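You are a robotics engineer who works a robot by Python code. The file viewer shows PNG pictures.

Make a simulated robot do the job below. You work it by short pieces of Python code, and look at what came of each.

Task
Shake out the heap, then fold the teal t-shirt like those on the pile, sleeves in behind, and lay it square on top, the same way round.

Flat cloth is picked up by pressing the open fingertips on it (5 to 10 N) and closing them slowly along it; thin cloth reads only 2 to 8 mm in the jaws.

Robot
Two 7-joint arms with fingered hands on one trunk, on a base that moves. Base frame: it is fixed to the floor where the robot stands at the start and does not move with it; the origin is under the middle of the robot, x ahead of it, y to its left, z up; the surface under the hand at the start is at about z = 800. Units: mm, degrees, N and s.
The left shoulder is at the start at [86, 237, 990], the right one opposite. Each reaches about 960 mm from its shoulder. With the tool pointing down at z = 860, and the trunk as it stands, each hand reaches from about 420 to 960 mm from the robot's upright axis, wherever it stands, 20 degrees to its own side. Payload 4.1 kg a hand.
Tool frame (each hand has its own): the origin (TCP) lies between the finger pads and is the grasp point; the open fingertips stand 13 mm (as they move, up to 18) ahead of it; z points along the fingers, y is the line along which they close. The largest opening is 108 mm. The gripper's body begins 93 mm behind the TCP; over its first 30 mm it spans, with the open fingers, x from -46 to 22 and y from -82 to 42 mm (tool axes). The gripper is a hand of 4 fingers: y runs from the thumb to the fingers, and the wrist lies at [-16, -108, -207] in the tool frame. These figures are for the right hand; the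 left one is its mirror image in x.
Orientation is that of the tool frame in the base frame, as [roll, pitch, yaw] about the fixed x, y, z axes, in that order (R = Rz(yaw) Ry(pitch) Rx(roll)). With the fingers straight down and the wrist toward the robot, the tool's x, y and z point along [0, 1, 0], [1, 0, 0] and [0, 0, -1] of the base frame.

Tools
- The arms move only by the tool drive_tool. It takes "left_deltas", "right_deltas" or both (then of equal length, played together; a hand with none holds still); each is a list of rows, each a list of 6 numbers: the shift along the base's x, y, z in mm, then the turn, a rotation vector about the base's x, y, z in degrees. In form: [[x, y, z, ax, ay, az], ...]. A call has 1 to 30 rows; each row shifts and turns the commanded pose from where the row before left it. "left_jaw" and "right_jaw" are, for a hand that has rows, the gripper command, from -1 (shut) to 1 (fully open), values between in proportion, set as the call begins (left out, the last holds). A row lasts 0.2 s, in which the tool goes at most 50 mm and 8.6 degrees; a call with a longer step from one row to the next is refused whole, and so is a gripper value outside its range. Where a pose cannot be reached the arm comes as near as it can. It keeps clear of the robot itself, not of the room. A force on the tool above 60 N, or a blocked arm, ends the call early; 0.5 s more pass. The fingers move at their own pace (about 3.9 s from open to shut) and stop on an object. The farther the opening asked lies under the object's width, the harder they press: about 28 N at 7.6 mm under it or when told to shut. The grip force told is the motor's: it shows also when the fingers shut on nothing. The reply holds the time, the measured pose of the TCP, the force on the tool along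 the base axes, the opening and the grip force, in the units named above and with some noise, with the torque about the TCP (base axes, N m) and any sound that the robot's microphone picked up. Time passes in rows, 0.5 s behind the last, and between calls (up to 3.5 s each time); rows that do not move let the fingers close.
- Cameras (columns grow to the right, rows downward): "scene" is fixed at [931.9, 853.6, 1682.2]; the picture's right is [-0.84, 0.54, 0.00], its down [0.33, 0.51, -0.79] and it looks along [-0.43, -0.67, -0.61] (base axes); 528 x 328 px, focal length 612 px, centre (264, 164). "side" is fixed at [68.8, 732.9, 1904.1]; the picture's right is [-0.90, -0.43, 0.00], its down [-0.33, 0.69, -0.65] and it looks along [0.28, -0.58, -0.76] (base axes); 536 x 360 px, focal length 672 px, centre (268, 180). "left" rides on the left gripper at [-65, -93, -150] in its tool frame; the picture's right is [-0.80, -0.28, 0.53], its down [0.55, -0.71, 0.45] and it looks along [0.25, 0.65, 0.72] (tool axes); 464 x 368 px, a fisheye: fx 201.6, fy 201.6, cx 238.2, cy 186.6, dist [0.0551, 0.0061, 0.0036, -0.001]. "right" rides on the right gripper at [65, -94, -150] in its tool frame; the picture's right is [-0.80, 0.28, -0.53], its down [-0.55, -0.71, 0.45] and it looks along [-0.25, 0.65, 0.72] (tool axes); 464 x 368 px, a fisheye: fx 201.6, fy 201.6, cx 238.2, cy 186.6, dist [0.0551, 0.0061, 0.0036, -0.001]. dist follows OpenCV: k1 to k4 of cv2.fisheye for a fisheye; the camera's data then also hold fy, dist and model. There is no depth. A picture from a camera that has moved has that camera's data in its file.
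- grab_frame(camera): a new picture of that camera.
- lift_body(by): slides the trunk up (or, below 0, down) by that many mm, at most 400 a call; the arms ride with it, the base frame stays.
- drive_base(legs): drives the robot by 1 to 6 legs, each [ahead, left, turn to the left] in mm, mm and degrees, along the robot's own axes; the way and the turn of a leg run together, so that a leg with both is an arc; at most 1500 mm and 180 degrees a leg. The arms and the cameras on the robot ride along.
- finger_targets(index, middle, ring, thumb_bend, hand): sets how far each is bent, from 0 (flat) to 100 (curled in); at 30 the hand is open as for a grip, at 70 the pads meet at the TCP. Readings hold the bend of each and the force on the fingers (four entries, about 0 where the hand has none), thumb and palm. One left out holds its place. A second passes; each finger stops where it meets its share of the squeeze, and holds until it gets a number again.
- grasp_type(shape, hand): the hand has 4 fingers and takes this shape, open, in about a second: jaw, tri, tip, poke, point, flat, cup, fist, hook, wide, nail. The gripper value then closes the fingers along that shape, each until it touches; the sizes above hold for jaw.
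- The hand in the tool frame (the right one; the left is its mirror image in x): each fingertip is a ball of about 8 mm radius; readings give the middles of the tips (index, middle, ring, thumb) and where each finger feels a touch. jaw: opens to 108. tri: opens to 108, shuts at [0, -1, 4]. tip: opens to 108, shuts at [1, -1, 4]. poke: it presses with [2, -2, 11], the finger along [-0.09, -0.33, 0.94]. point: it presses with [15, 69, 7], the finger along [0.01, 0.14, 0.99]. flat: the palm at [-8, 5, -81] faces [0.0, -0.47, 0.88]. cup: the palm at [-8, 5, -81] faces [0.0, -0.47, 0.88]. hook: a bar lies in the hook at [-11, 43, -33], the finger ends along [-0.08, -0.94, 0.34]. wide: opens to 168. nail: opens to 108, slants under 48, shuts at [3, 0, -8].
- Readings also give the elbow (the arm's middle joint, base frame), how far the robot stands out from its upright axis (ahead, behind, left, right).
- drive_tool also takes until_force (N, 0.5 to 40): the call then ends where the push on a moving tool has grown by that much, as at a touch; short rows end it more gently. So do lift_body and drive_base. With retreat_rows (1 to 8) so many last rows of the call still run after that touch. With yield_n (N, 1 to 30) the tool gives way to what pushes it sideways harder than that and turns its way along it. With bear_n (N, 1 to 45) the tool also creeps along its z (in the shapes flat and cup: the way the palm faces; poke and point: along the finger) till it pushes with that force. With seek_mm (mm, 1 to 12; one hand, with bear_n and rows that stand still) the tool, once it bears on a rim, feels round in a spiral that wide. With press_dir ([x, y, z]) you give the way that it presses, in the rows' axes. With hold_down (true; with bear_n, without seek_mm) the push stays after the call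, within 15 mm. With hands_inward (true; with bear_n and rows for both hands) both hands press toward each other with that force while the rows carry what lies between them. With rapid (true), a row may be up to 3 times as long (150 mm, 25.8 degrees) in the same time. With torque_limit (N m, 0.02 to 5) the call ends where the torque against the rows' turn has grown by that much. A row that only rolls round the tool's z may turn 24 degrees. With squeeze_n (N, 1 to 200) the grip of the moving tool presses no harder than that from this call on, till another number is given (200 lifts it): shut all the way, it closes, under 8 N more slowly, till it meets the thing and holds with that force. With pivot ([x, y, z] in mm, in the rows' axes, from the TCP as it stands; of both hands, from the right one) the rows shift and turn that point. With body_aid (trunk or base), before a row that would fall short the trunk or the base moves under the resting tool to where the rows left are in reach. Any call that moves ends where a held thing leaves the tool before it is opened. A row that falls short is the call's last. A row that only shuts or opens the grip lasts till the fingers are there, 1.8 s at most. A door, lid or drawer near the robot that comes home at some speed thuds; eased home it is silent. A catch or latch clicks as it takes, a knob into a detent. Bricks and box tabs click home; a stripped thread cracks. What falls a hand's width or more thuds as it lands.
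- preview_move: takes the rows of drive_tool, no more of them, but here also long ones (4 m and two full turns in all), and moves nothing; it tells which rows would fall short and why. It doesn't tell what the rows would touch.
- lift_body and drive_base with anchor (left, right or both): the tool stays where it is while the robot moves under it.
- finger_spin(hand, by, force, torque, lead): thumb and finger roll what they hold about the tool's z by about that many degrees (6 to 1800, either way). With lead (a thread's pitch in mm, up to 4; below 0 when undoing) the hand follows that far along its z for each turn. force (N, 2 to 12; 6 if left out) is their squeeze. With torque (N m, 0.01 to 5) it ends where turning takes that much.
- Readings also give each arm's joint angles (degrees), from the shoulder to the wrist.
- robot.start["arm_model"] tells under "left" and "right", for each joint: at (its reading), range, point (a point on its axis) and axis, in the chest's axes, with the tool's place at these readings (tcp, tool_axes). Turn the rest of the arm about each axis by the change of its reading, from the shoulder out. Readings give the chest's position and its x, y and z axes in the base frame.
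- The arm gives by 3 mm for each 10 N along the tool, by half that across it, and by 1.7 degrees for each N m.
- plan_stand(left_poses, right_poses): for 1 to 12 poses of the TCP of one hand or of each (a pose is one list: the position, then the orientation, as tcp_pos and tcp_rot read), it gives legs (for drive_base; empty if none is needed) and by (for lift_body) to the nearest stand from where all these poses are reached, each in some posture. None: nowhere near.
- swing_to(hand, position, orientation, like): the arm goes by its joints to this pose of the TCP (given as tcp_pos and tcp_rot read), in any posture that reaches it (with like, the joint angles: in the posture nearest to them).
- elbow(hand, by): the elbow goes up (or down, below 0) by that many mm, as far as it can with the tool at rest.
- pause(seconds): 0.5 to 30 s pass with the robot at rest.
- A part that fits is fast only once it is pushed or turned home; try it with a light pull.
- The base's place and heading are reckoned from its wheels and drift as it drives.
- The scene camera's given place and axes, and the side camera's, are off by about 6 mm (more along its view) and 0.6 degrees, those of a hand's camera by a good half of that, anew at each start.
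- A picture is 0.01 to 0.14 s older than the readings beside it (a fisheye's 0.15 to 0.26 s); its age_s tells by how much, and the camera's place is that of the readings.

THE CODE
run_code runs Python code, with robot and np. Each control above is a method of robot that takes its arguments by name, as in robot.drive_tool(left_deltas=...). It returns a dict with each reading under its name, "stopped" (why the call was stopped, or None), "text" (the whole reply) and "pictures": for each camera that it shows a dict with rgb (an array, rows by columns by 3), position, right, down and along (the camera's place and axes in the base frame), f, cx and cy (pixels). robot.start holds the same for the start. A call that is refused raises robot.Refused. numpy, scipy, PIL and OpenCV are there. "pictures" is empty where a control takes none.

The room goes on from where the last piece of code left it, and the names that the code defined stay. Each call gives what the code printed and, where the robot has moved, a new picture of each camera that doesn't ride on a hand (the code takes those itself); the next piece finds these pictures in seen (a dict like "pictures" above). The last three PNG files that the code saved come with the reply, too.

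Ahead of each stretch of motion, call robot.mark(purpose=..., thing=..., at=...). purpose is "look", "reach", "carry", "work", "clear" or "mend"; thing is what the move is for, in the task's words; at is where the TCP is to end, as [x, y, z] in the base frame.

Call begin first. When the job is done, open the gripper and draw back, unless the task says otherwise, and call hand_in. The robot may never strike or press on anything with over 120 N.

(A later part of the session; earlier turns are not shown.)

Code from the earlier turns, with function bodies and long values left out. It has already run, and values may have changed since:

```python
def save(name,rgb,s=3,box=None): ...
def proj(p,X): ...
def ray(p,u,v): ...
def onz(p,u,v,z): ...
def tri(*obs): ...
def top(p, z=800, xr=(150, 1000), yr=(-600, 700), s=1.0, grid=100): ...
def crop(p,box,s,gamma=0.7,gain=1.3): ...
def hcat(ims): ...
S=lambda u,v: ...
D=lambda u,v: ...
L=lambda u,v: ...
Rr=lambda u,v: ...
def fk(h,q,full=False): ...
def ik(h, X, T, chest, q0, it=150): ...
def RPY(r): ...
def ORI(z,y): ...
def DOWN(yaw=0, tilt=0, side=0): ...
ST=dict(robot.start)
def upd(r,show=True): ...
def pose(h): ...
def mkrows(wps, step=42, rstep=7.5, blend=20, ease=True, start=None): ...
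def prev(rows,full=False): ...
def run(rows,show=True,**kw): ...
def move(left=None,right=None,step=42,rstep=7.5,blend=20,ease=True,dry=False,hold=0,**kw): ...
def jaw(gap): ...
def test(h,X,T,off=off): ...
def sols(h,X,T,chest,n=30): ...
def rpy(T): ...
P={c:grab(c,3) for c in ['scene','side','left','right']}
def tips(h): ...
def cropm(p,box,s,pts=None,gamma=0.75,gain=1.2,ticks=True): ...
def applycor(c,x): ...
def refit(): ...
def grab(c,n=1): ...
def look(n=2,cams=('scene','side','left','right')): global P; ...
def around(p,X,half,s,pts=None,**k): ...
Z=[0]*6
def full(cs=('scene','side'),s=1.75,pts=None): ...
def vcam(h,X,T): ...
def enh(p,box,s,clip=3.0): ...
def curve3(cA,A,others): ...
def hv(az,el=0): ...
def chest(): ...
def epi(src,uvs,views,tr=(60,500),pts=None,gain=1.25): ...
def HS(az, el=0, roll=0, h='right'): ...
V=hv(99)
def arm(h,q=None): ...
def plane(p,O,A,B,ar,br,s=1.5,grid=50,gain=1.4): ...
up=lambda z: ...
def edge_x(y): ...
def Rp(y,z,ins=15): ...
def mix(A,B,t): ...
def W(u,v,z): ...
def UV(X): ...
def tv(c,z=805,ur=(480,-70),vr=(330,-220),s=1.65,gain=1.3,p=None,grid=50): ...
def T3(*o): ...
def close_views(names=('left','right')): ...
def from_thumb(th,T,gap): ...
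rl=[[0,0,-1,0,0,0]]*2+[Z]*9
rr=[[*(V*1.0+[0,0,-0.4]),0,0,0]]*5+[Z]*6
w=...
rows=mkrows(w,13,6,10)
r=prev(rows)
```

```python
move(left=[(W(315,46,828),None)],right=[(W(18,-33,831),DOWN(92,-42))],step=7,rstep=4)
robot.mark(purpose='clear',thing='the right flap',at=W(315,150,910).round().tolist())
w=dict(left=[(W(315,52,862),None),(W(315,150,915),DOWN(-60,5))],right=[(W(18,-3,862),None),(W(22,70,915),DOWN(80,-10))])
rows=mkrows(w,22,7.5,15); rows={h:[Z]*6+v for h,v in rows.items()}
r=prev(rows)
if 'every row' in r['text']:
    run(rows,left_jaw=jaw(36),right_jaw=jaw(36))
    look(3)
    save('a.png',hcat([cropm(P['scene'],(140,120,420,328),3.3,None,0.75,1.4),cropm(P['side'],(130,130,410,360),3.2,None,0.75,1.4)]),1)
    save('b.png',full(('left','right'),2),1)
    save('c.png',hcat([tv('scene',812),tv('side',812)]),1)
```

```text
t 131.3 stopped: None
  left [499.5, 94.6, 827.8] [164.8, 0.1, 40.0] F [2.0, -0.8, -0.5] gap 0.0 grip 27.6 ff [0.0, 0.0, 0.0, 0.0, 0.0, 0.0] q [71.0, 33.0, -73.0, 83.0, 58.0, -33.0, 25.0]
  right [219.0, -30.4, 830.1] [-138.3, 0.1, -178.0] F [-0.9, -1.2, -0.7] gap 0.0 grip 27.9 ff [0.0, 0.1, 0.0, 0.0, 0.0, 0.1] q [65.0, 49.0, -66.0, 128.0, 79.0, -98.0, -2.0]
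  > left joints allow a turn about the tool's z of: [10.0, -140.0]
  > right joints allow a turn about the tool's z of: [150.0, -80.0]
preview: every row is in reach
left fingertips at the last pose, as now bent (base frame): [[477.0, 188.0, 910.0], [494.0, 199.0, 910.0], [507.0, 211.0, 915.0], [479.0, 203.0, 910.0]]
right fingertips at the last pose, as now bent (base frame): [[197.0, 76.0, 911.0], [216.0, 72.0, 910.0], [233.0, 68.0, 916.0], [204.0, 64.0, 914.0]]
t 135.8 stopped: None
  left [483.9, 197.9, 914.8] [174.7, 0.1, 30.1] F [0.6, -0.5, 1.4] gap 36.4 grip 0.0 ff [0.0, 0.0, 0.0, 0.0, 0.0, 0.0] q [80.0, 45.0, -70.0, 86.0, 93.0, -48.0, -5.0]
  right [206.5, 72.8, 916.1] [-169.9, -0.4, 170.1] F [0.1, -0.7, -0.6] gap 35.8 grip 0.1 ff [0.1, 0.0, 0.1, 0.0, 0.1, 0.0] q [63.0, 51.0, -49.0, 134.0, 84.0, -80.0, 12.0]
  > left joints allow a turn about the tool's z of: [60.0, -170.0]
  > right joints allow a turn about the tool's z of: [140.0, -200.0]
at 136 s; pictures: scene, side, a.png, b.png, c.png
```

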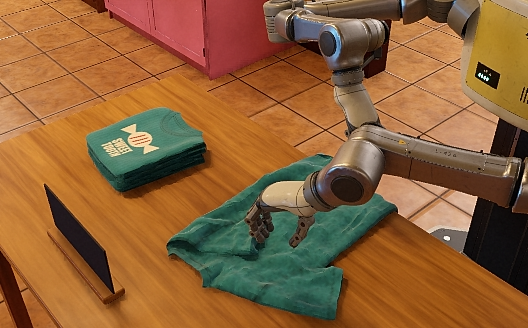

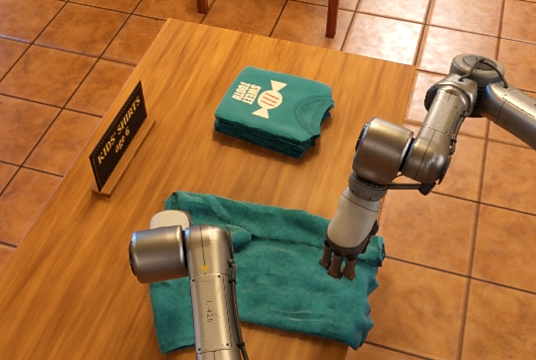

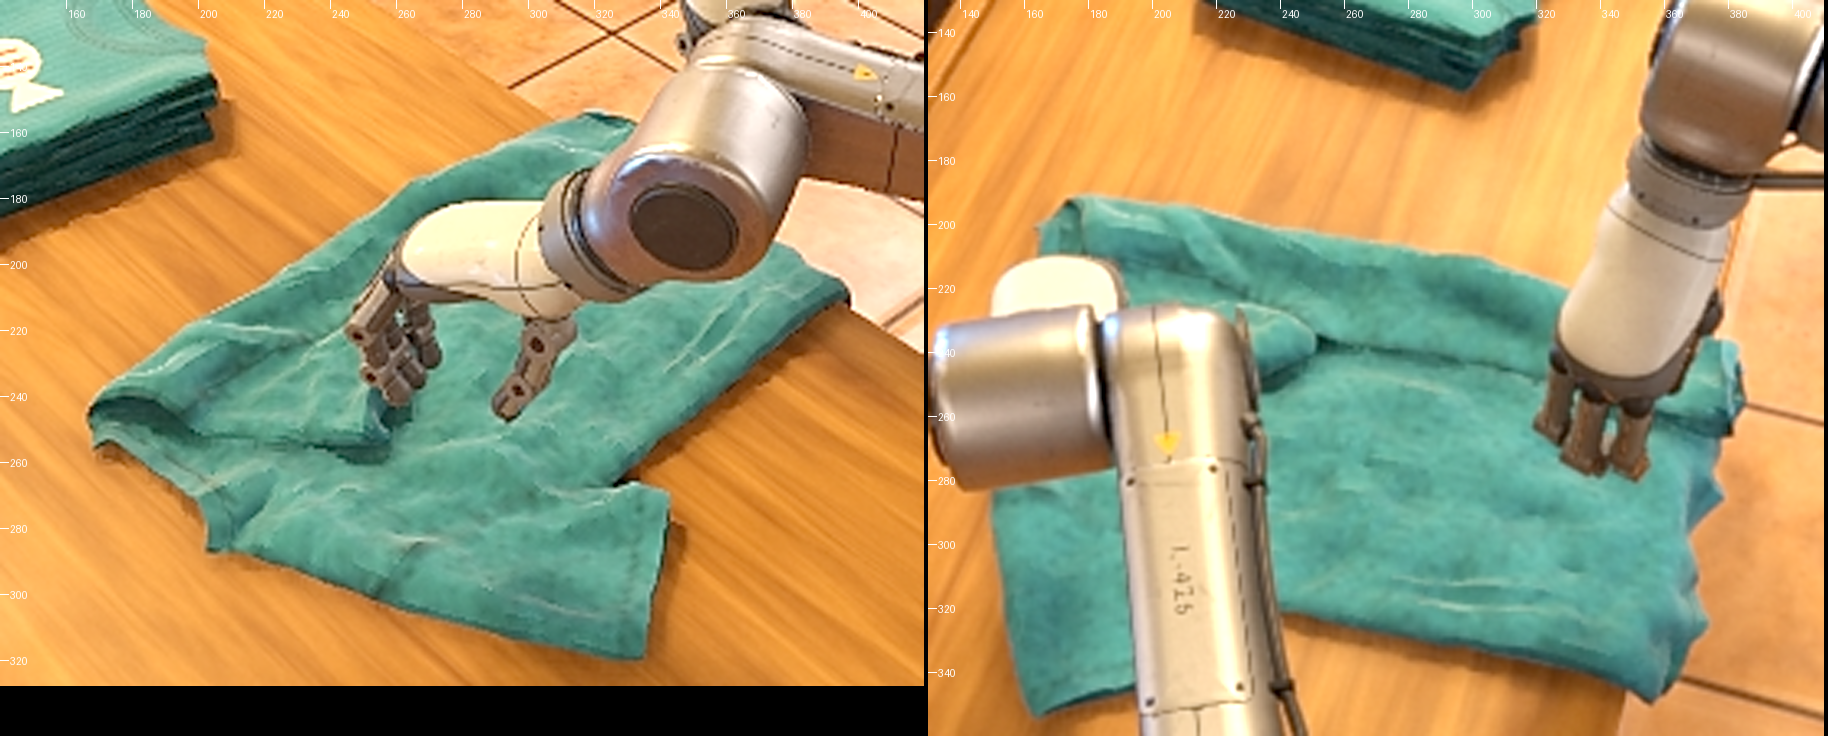

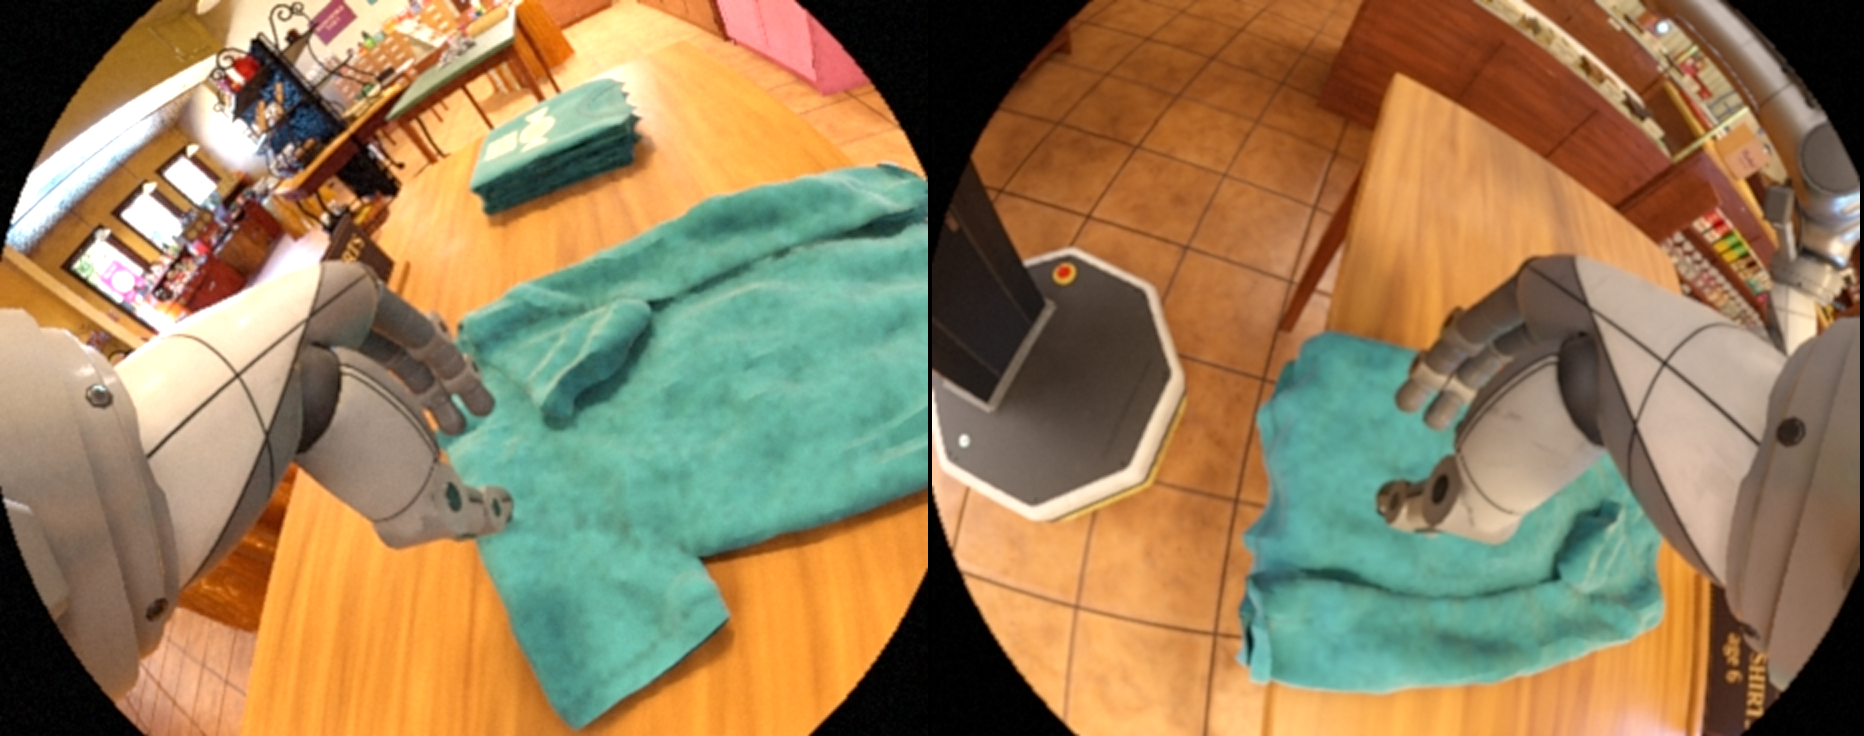

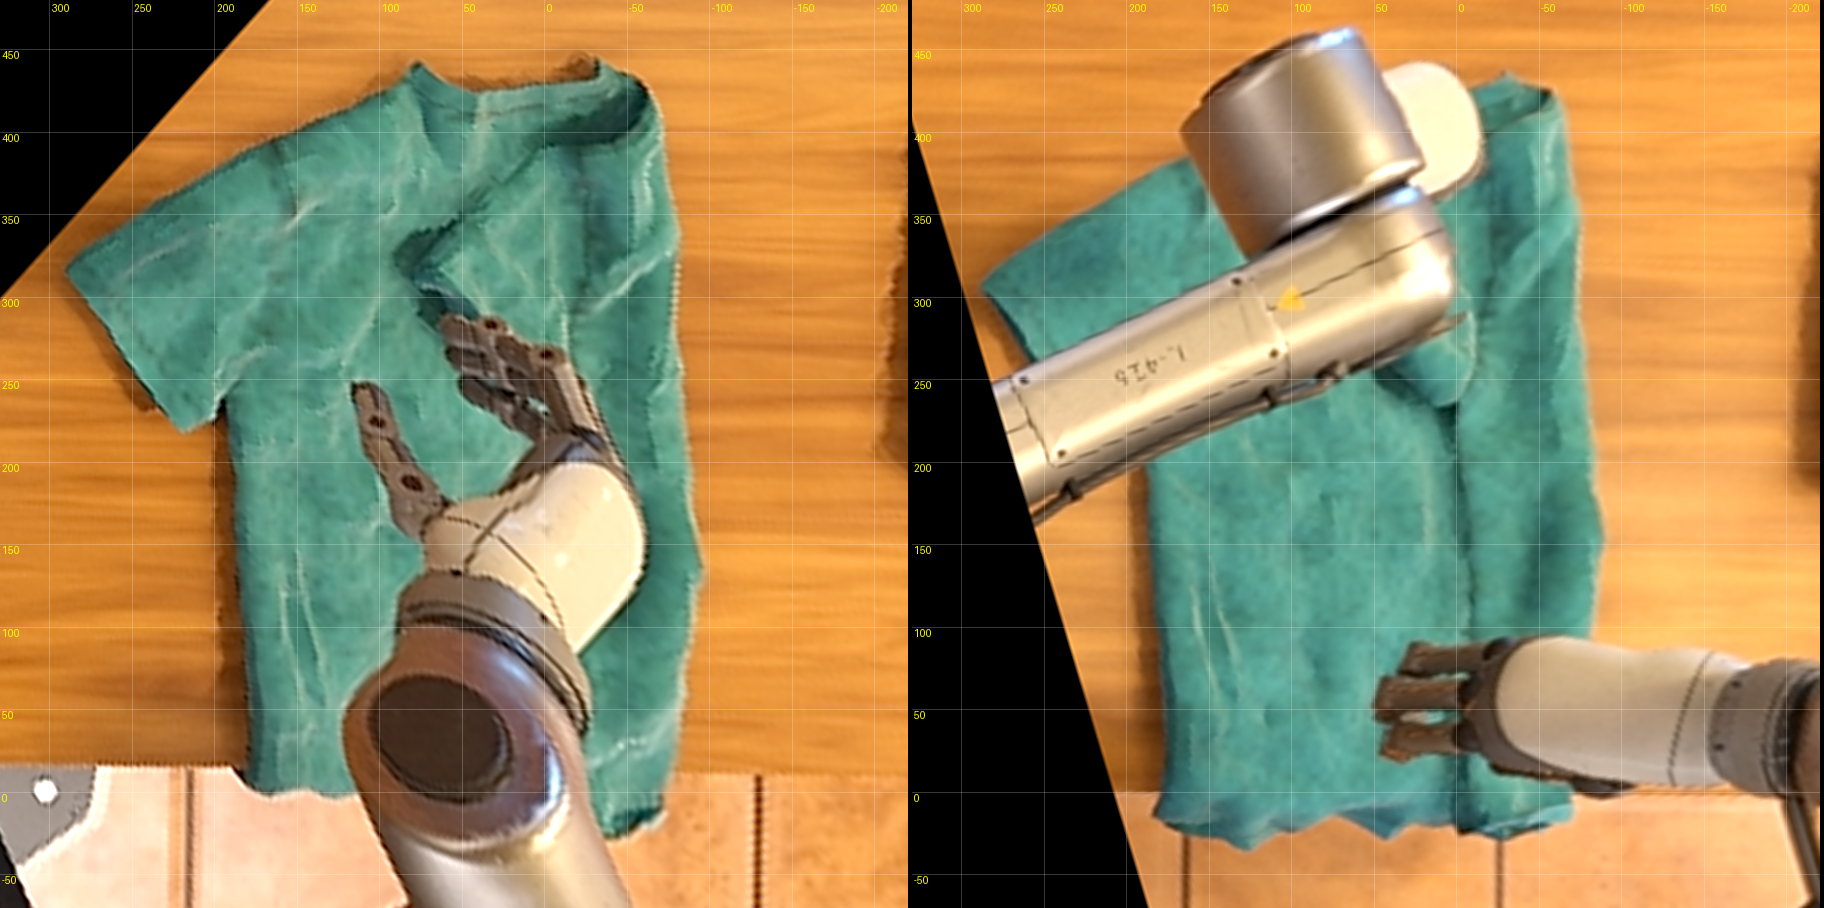

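```python
save('c.png',hcat([tv('left',805),tv('right',808)]),1)
T3(('left',289,364),('scene',335,320),('side',163,354))
T3(('left',365,310),('scene',342,268))
TLs=DOWN(-47,3); TRs=DOWN(94,-3)
GL=W(295,260,812.5); GR=W(22,166,812.5)
w=dict(left=[(GL+[0,0,45],TLs),(GL,TLs),(W(297,235,860),None),(W(297,100,862),DOWN(-47,-3)),(W(297,-22,842),DOWN(-47,-10))],
       right=[(GR+[0,0,45],TRs),(GR,TRs),(W(22,164,825),None),(W(21,125,850),DOWN(94,12)),(W(19,58,838),DOWN(94,38))])
prev(mkrows(w,32,8,0,False))
for h in w:
    q=ST[h+'_joint angles']
    for X_,T_ in w[h]:
        q,e,a=ik(h,X_,T_,chest(),q); print(h,X_.round(),q.round(),round(e),arm(h,q)[[3,6]].tolist())
```

```text
[310.  286.3 802.9] [457.4 331.3 802.9] [[-0.3, -0.4], [-0.1, -0.4], [-0.2, 0.7]]
[223.1 225.2 822.8] [381.1 257.3 822.8] [[-1.8, -1.9], [1.4, 0.2]]
preview: every row is in reach
left fingertips at the last pose, as now bent (base frame): [[503.0, 0.0, 833.0], [516.0, 13.0, 834.0], [530.0, 24.0, 837.0], [476.0, 44.0, 844.0]]
right fingertips at the last pose, as now bent (base frame): [[197.0, 82.0, 850.0], [215.0, 84.0, 851.0], [233.0, 83.0, 853.0], [209.0, 42.0, 819.0]]
left [447. 303. 858.] [ 72.  58. -75.  99.  79. -41.  13.] 0 [[114.0, 616.0, 1105.0], [402.0, 375.0, 1016.0]]
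left [447. 303. 812.] [ 69.  56. -77.  97.  75. -38.  13.] 0 [[115.0, 612.0, 1080.0], [402.0, 375.0, 971.0]]
Traceback (most recent call last):
  File "code63", line 13, in <module>
    q,e,a=ik(h,X_,T_,chest(),q); print(h,X_.round(),q.round(),round(e),arm(h,q)[[3,6]].tolist())
          ~~^^^^^^^^^^^^^^^^^^^
  File "code5", line 17, in ik
    Xc=Rc.T@(np.array(X,float)-chest[0]); Tc=Rc.T@T
                                             ~~~~^~
ValueError: matmul: Input operand 1 does not have enough dimensions (has 0, gufunc core with signature (n?,k),(k,m?)->(n?,m?) requires 1)
at 136 s; pictures: scene, side, c.png
```

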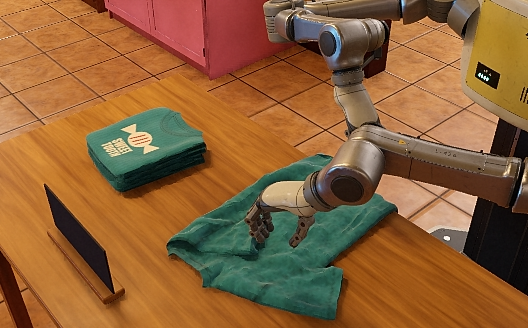

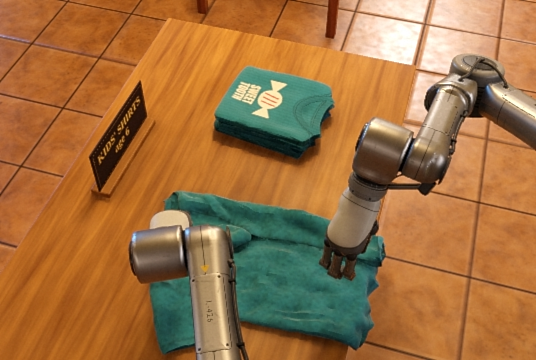

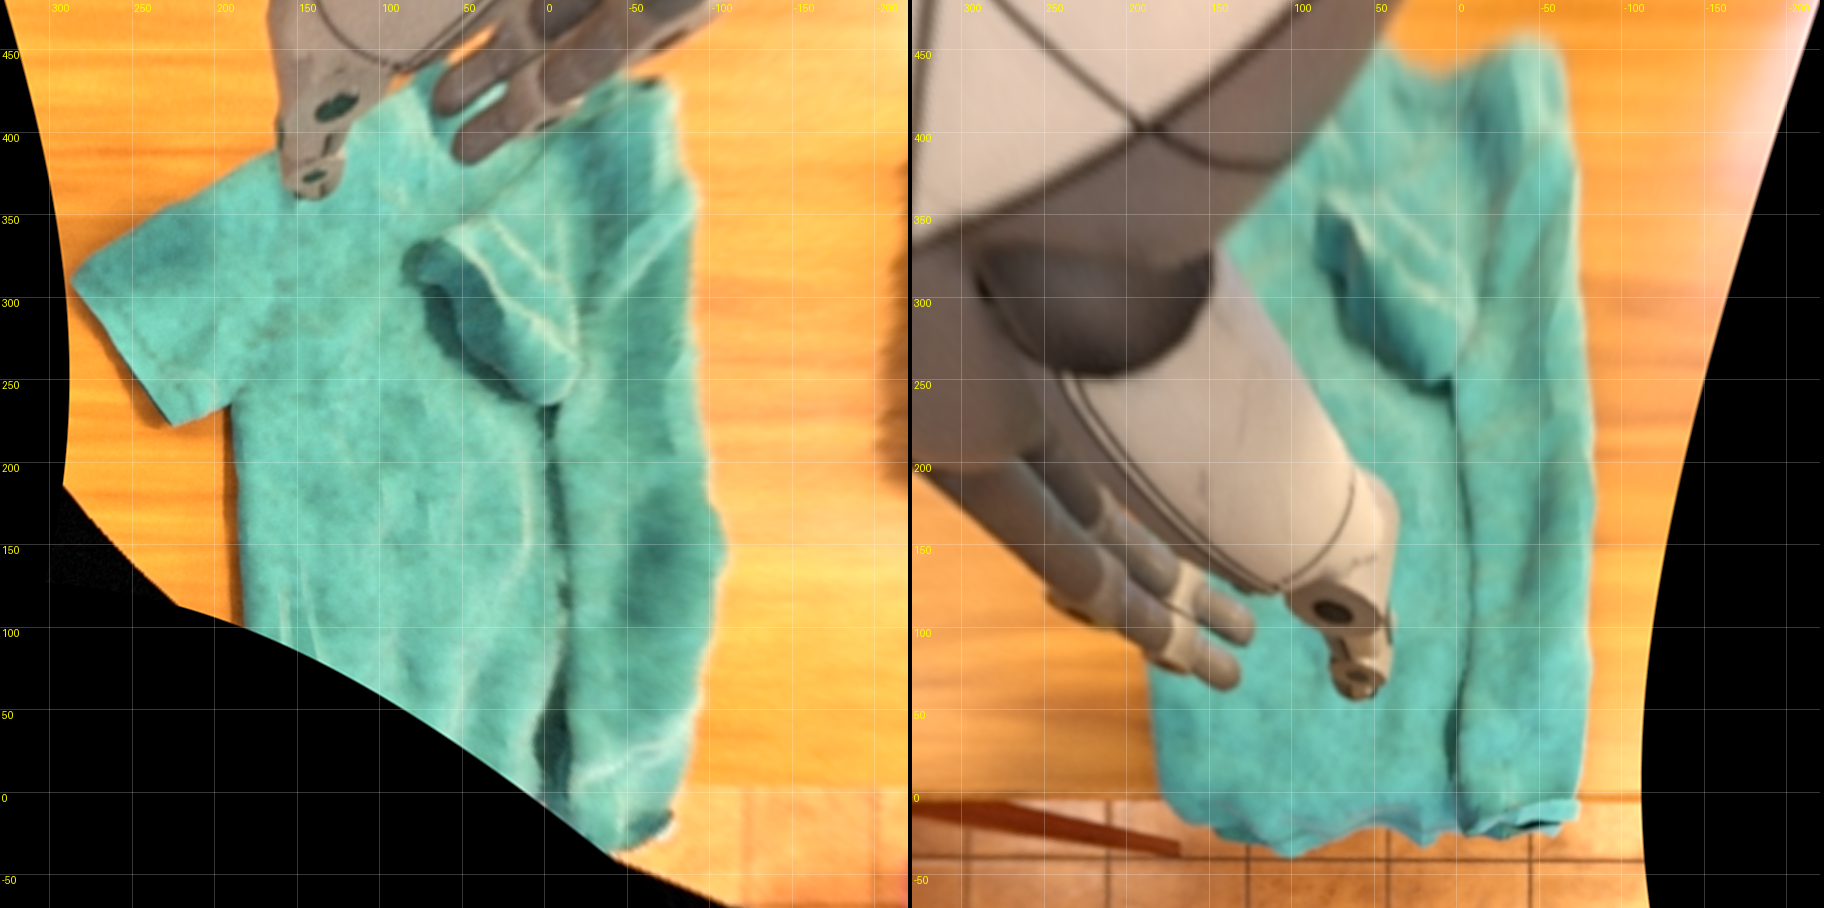

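```python
P=look(1)
save('a.png',full(['scene','side'],2) if False else hcat([P['scene']['rgb'],P['side']['rgb']]),2)
save('b.png',hcat([P['left']['rgb'],P['right']['rgb']]),2)
print(pose('left'),pose('right'))
```

```text
(array([483.9, 197.9, 914.8]), array([[ 0.8651501 ,  0.4995061 ,  0.04482132],
       [ 0.50150997, -0.86137179, -0.0807861 ],
       [-0.00174533,  0.09237045, -0.99572318]])) (array([206.5,  72.8, 916.1]), array([[-0.98508532,  0.1680587 , -0.03692137],
       [ 0.17192491,  0.97005375, -0.17157372],
       [ 0.00698126, -0.17536245, -0.98447919]]))
at 136 s; pictures: b.png
```

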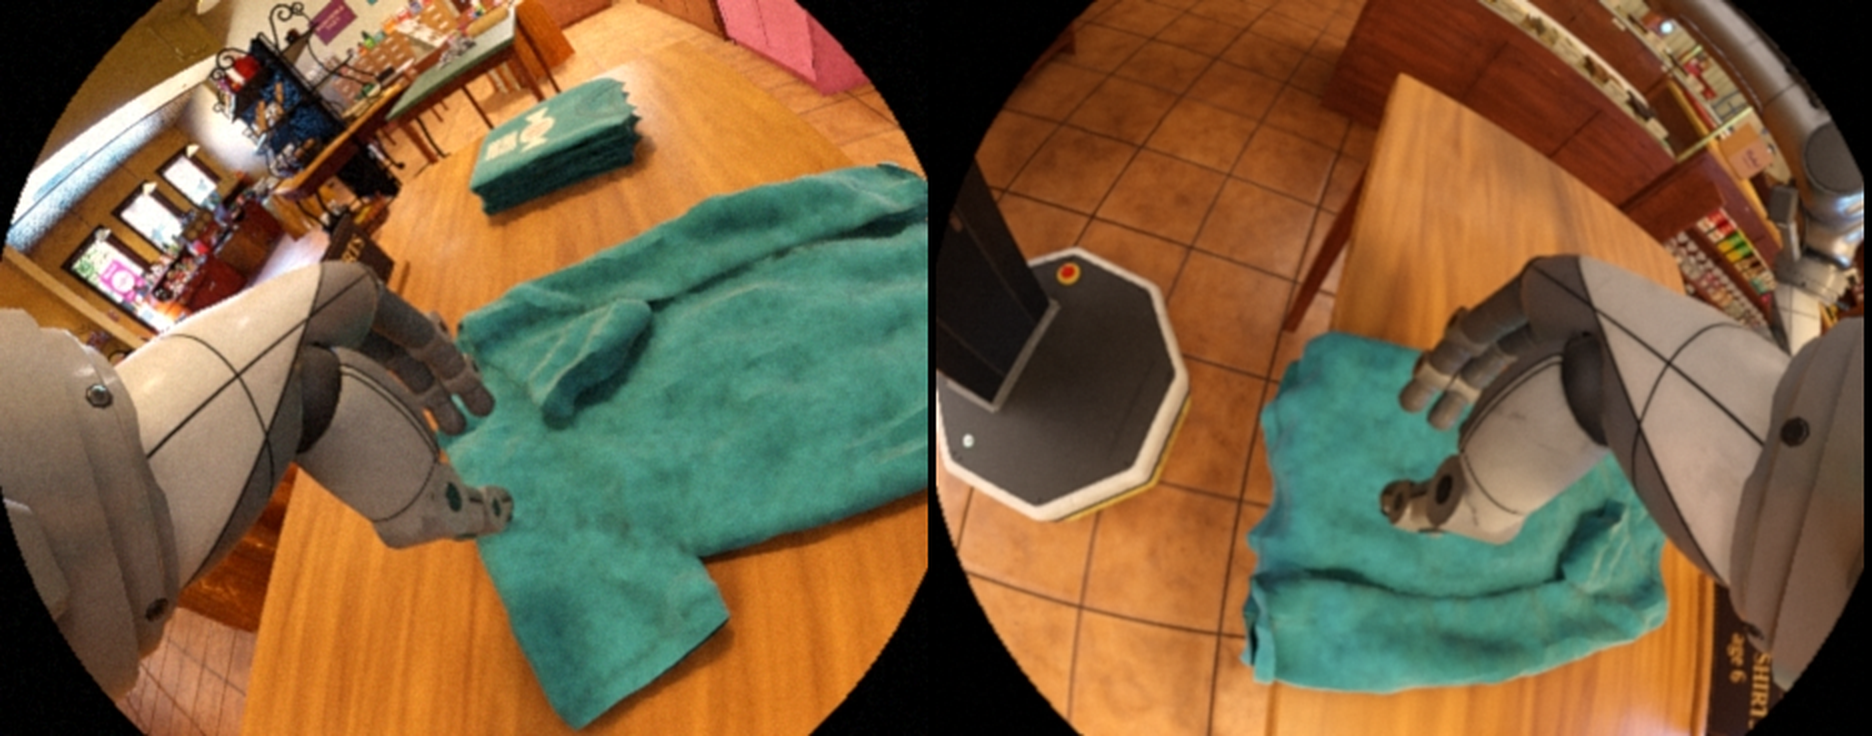

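```python
P=look(3)
save('a.png',full(('scene','side'),1.75),1)
save('b.png',hcat([tv('scene',805,s=1.6),tv('side',805,s=1.6)]),1)
save('c.png',hcat([tv('left',805,s=1.6),tv('right',805,s=1.6)]),1)
print(UV(GL),UV(GR))
```

```text
[295.  260.  812.5] [ 22.  166.  812.5]
at 136 s; pictures: a.png, b.png, c.png
```

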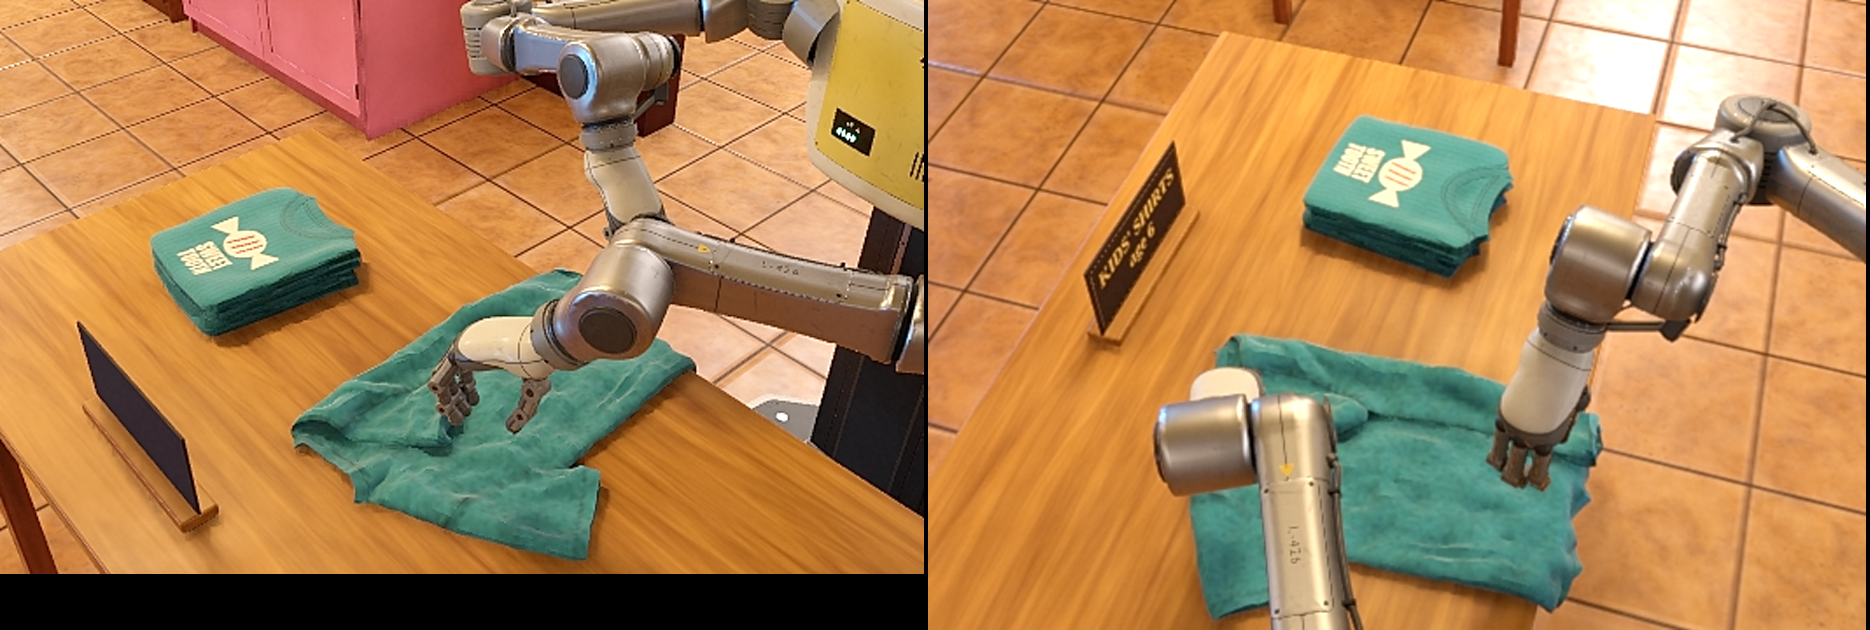

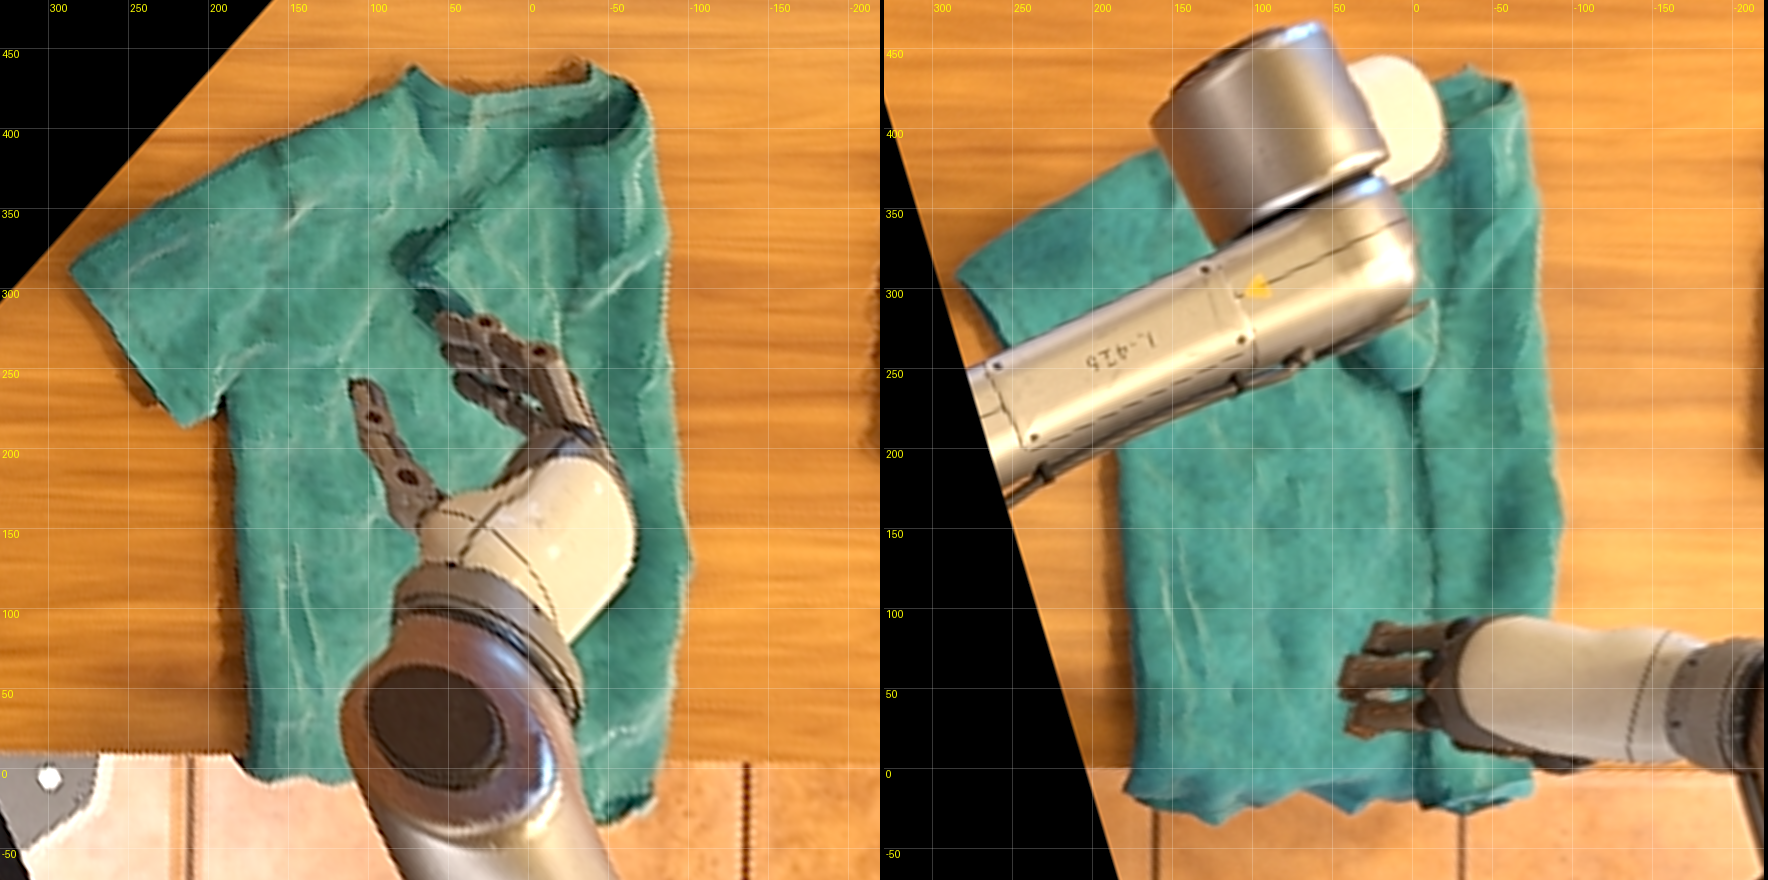

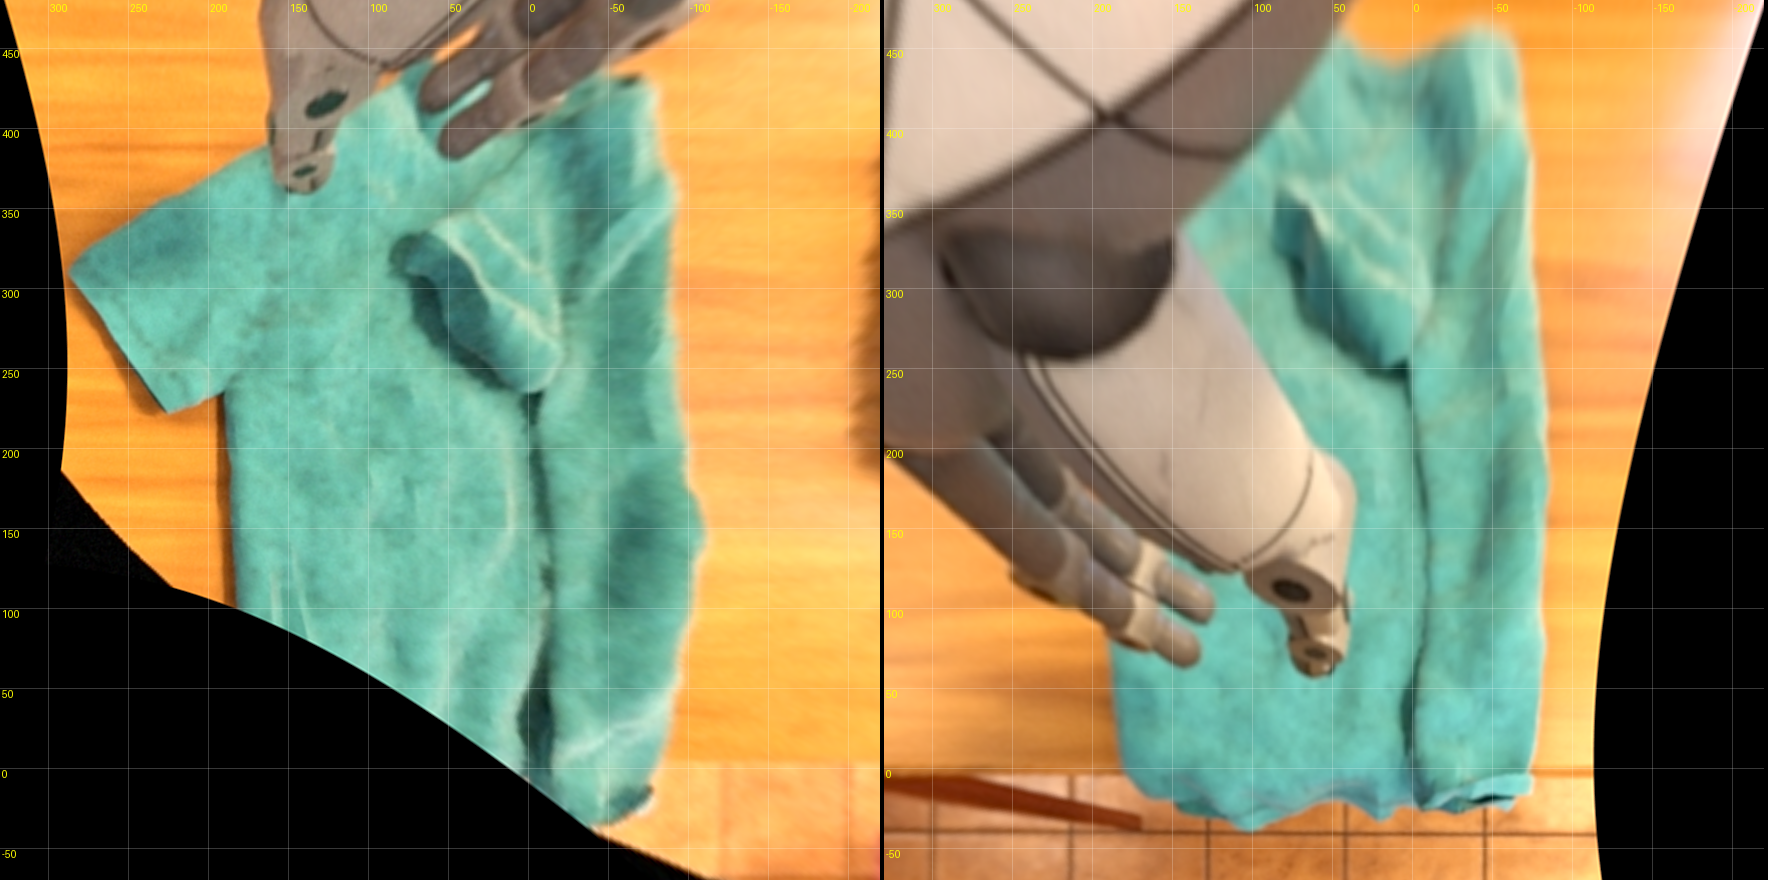

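```python
TLs=DOWN(-47,3); TRs=DOWN(94,-3)
robot.mark(purpose='reach',thing='left sleeve and side of the teal t-shirt',at=[float(x) for x in GL])
up=np.array([0,0,1.])
r=move(left=[(GL+up*80+V*-20,mix(pose('left')[1],TLs,0.8)),(GL+up*30,TLs)],right=[(GR+up*80-V*15,mix(pose('right')[1],TRs,0.8)),(GR+up*30,TRs)],left_jaw=jaw(30),right_jaw=jaw(30))
P=look(2)
for h in ('left','right'):
    print(h,UV(pose(h)[0]),[UV(t).tolist() for t in tips(h)])
def shadow(h,z=808): 
    t=tips(h).copy(); t[:,2]=z; return t
save('a.png',hcat([cropm(P[h],(120,120,380,350) if h=='left' else (110,120,370,350),3.5,shadow(h),0.9,1.2) for h in ('left','right')]),1)
save('b.png',hcat([cropm(P['scene'],(130,110,420,328),3.2,np.vstack([shadow('left'),shadow('right')]),0.75,1.4),cropm(P['side'],(130,130,410,360),3.2,np.vstack([shadow('left'),shadow('right')]),0.75,1.4)]),1)
```

```text
t 137.9 stopped: None
  left [446.5, 302.0, 842.1] [177.4, -0.1, 43.0] F [1.6, -0.9, 2.1] gap 29.2 grip 0.1 ff [0.0, 0.0, 0.0, 0.1, 0.0, 0.0] q [71.0, 57.0, -75.0, 100.0, 76.0, -41.0, 14.0]
  right [192.0, 168.1, 841.6] [-176.8, 0.3, -176.0] F [-0.9, 0.4, 0.0] gap 30.8 grip 0.1 ff [0.0, 0.0, 0.0, 0.0, 0.1, 0.1] q [58.0, 38.0, -57.0, 128.0, 74.0, -72.0, 0.0]
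  > left joints allow a turn about the tool's z of: [100.0, -170.0]
  > right joints allow a turn about the tool's z of: [140.0, -190.0]
left [294.7 259.1 842.1] [[299.7, 235.0, 837.6], [316.2, 246.0, 838.9], [329.6, 255.7, 843.7], [282.4, 279.7, 838.5]]
right [ 22.3 166.7 841.6] [[16.1, 189.4, 836.2], [34.7, 188.9, 836.6], [52.7, 187.3, 840.5], [21.4, 143.8, 840.1]]
at 138 s; pictures: scene, side, a.png, b.png
```

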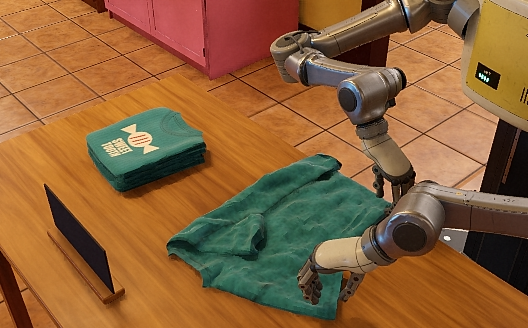

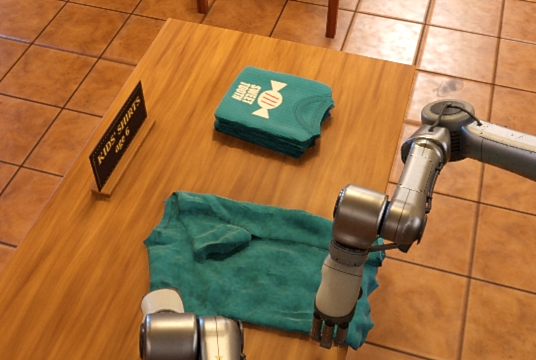

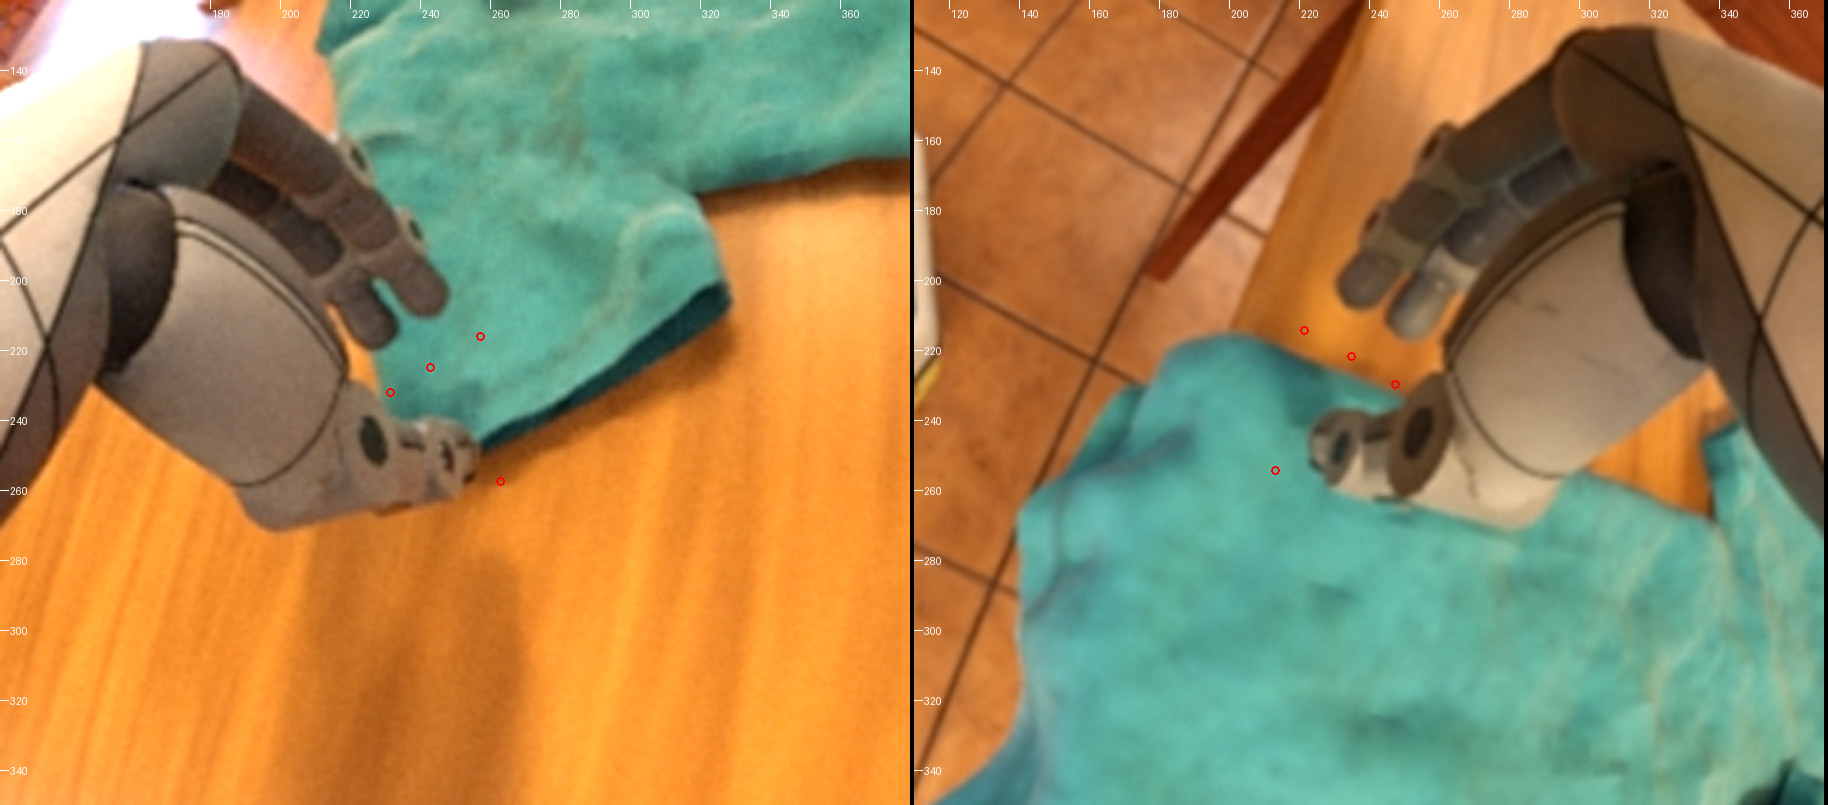

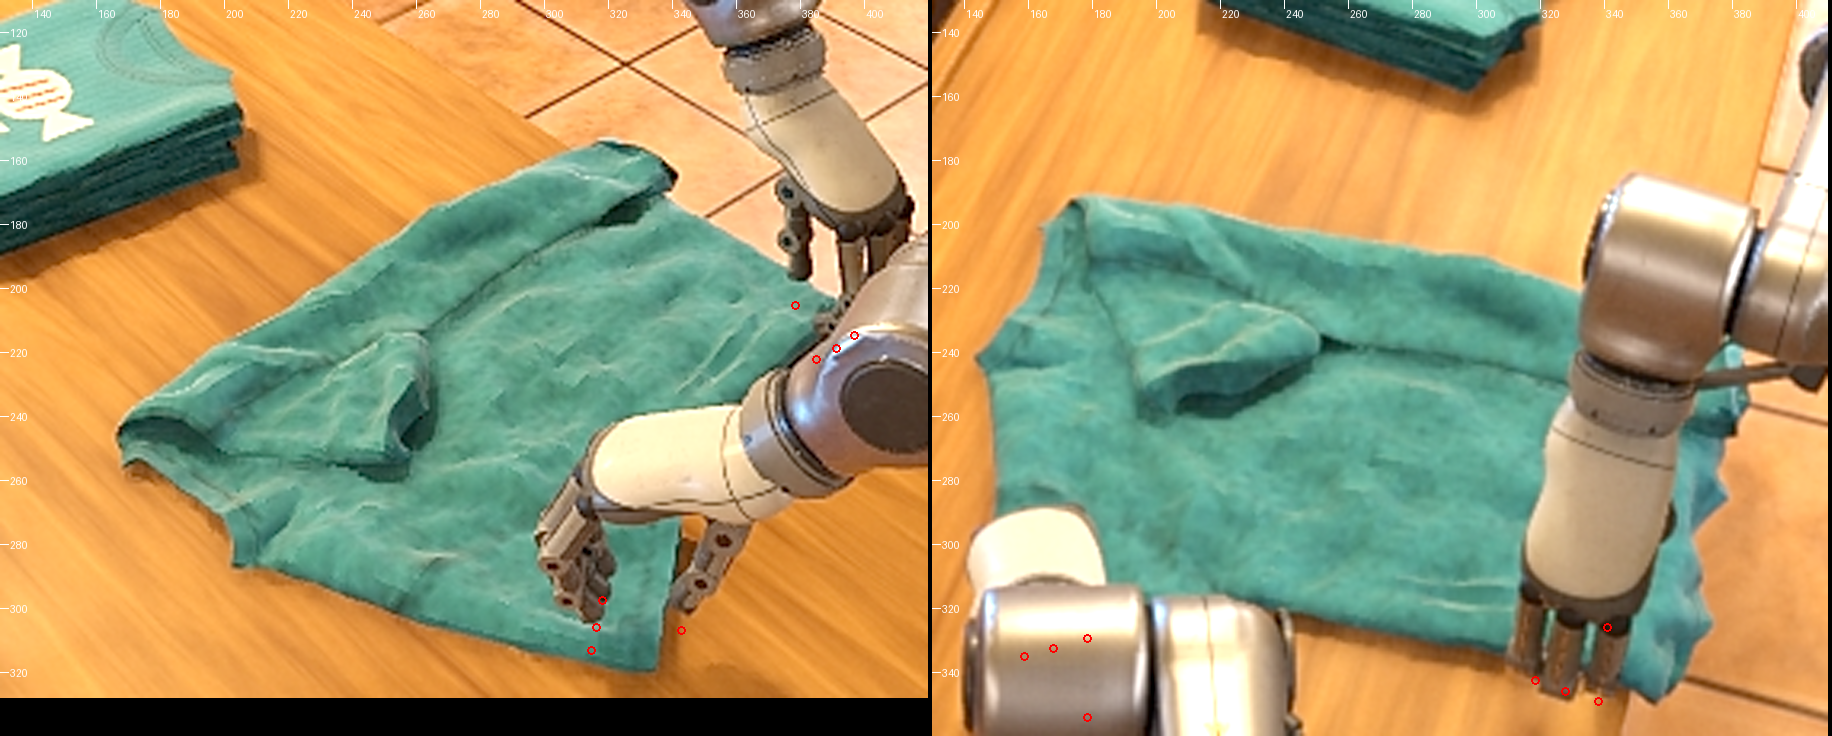

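```python
GR=W(22,168,812.8); GL=W(295,260,812.3)
r=move(left=[(GL,TLs)],right=[(GR,TRs)],step=14)
for h in ('left','right'):
    print(h,UV(pose(h)[0]),[UV(t).tolist() for t in tips(h)])
r=run({'left':[Z]*8,'right':[Z]*8},left_jaw=-1,right_jaw=-1)
P=look(2); close_views()
for h in ('left','right'):
    print(h,UV(pose(h)[0]),[UV(t).tolist() for t in tips(h)])
```

```text
t 139.2 stopped: None
  left [446.8, 303.0, 814.7] [176.9, -0.2, 42.9] F [0.5, -0.3, 5.5] gap 29.6 grip 0.1 ff [0.0, 0.0, 0.1, 0.1, 4.0, 0.0] q [69.0, 56.0, -77.0, 98.0, 74.0, -38.0, 14.0]
  right [191.0, 169.8, 813.9] [-177.1, -0.1, -176.0] F [0.5, 0.0, 3.6] gap 30.8 grip 0.1 ff [1.4, 0.8, 0.0, 0.0, 0.0, 0.0] q [56.0, 37.0, -59.0, 127.0, 71.0, -70.0, -2.0]
  > left joints allow a turn about the tool's z of: [100.0, -170.0]
  > right joints allow a turn about the tool's z of: [140.0, -190.0]
left [295.1 260.  814.7] [[300.2, 235.9, 810.4], [316.6, 246.9, 811.7], [330.1, 256.6, 816.5], [283.7, 280.4, 810.4]]
right [ 21.6 168.5 813.9] [[15.4, 191.3, 808.7], [33.9, 190.8, 809.0], [51.9, 189.1, 812.7], [20.6, 145.7, 812.3]]
t 142.9 stopped: None
  left [446.9, 302.8, 813.9] [176.9, -0.2, 43.0] F [0.3, 0.7, 4.5] gap 0.0 grip 27.7 ff [0.0, 0.0, 0.0, 0.0, 0.2, 0.1] q [69.0, 56.0, -77.0, 98.0, 74.0, -38.0, 14.0]
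  right [191.3, 169.4, 814.4] [-177.0, -0.1, -176.0] F [0.0, -1.0, 2.9] gap 0.0 grip 27.4 ff [0.0, 0.0, 0.0, 0.0, 0.0, 0.0] q [56.0, 37.0, -59.0, 127.0, 72.0, -70.0, -2.0]
  > left joints allow a turn about the tool's z of: [100.0, -170.0]
  > right joints allow a turn about the tool's z of: [140.0, -190.0]
left [295.2 259.8 813.9] [[289.2, 251.0, 809.2], [304.7, 267.3, 812.1], [318.1, 275.3, 814.3], [290.9, 262.6, 810.8]]
right [ 21.9 168.  814.4] [[11.7, 171.1, 809.6], [28.8, 169.7, 808.7], [48.7, 165.5, 813.0], [20.0, 159.8, 810.4]]
at 143 s; pictures: scene, side, a.png, b.png
```

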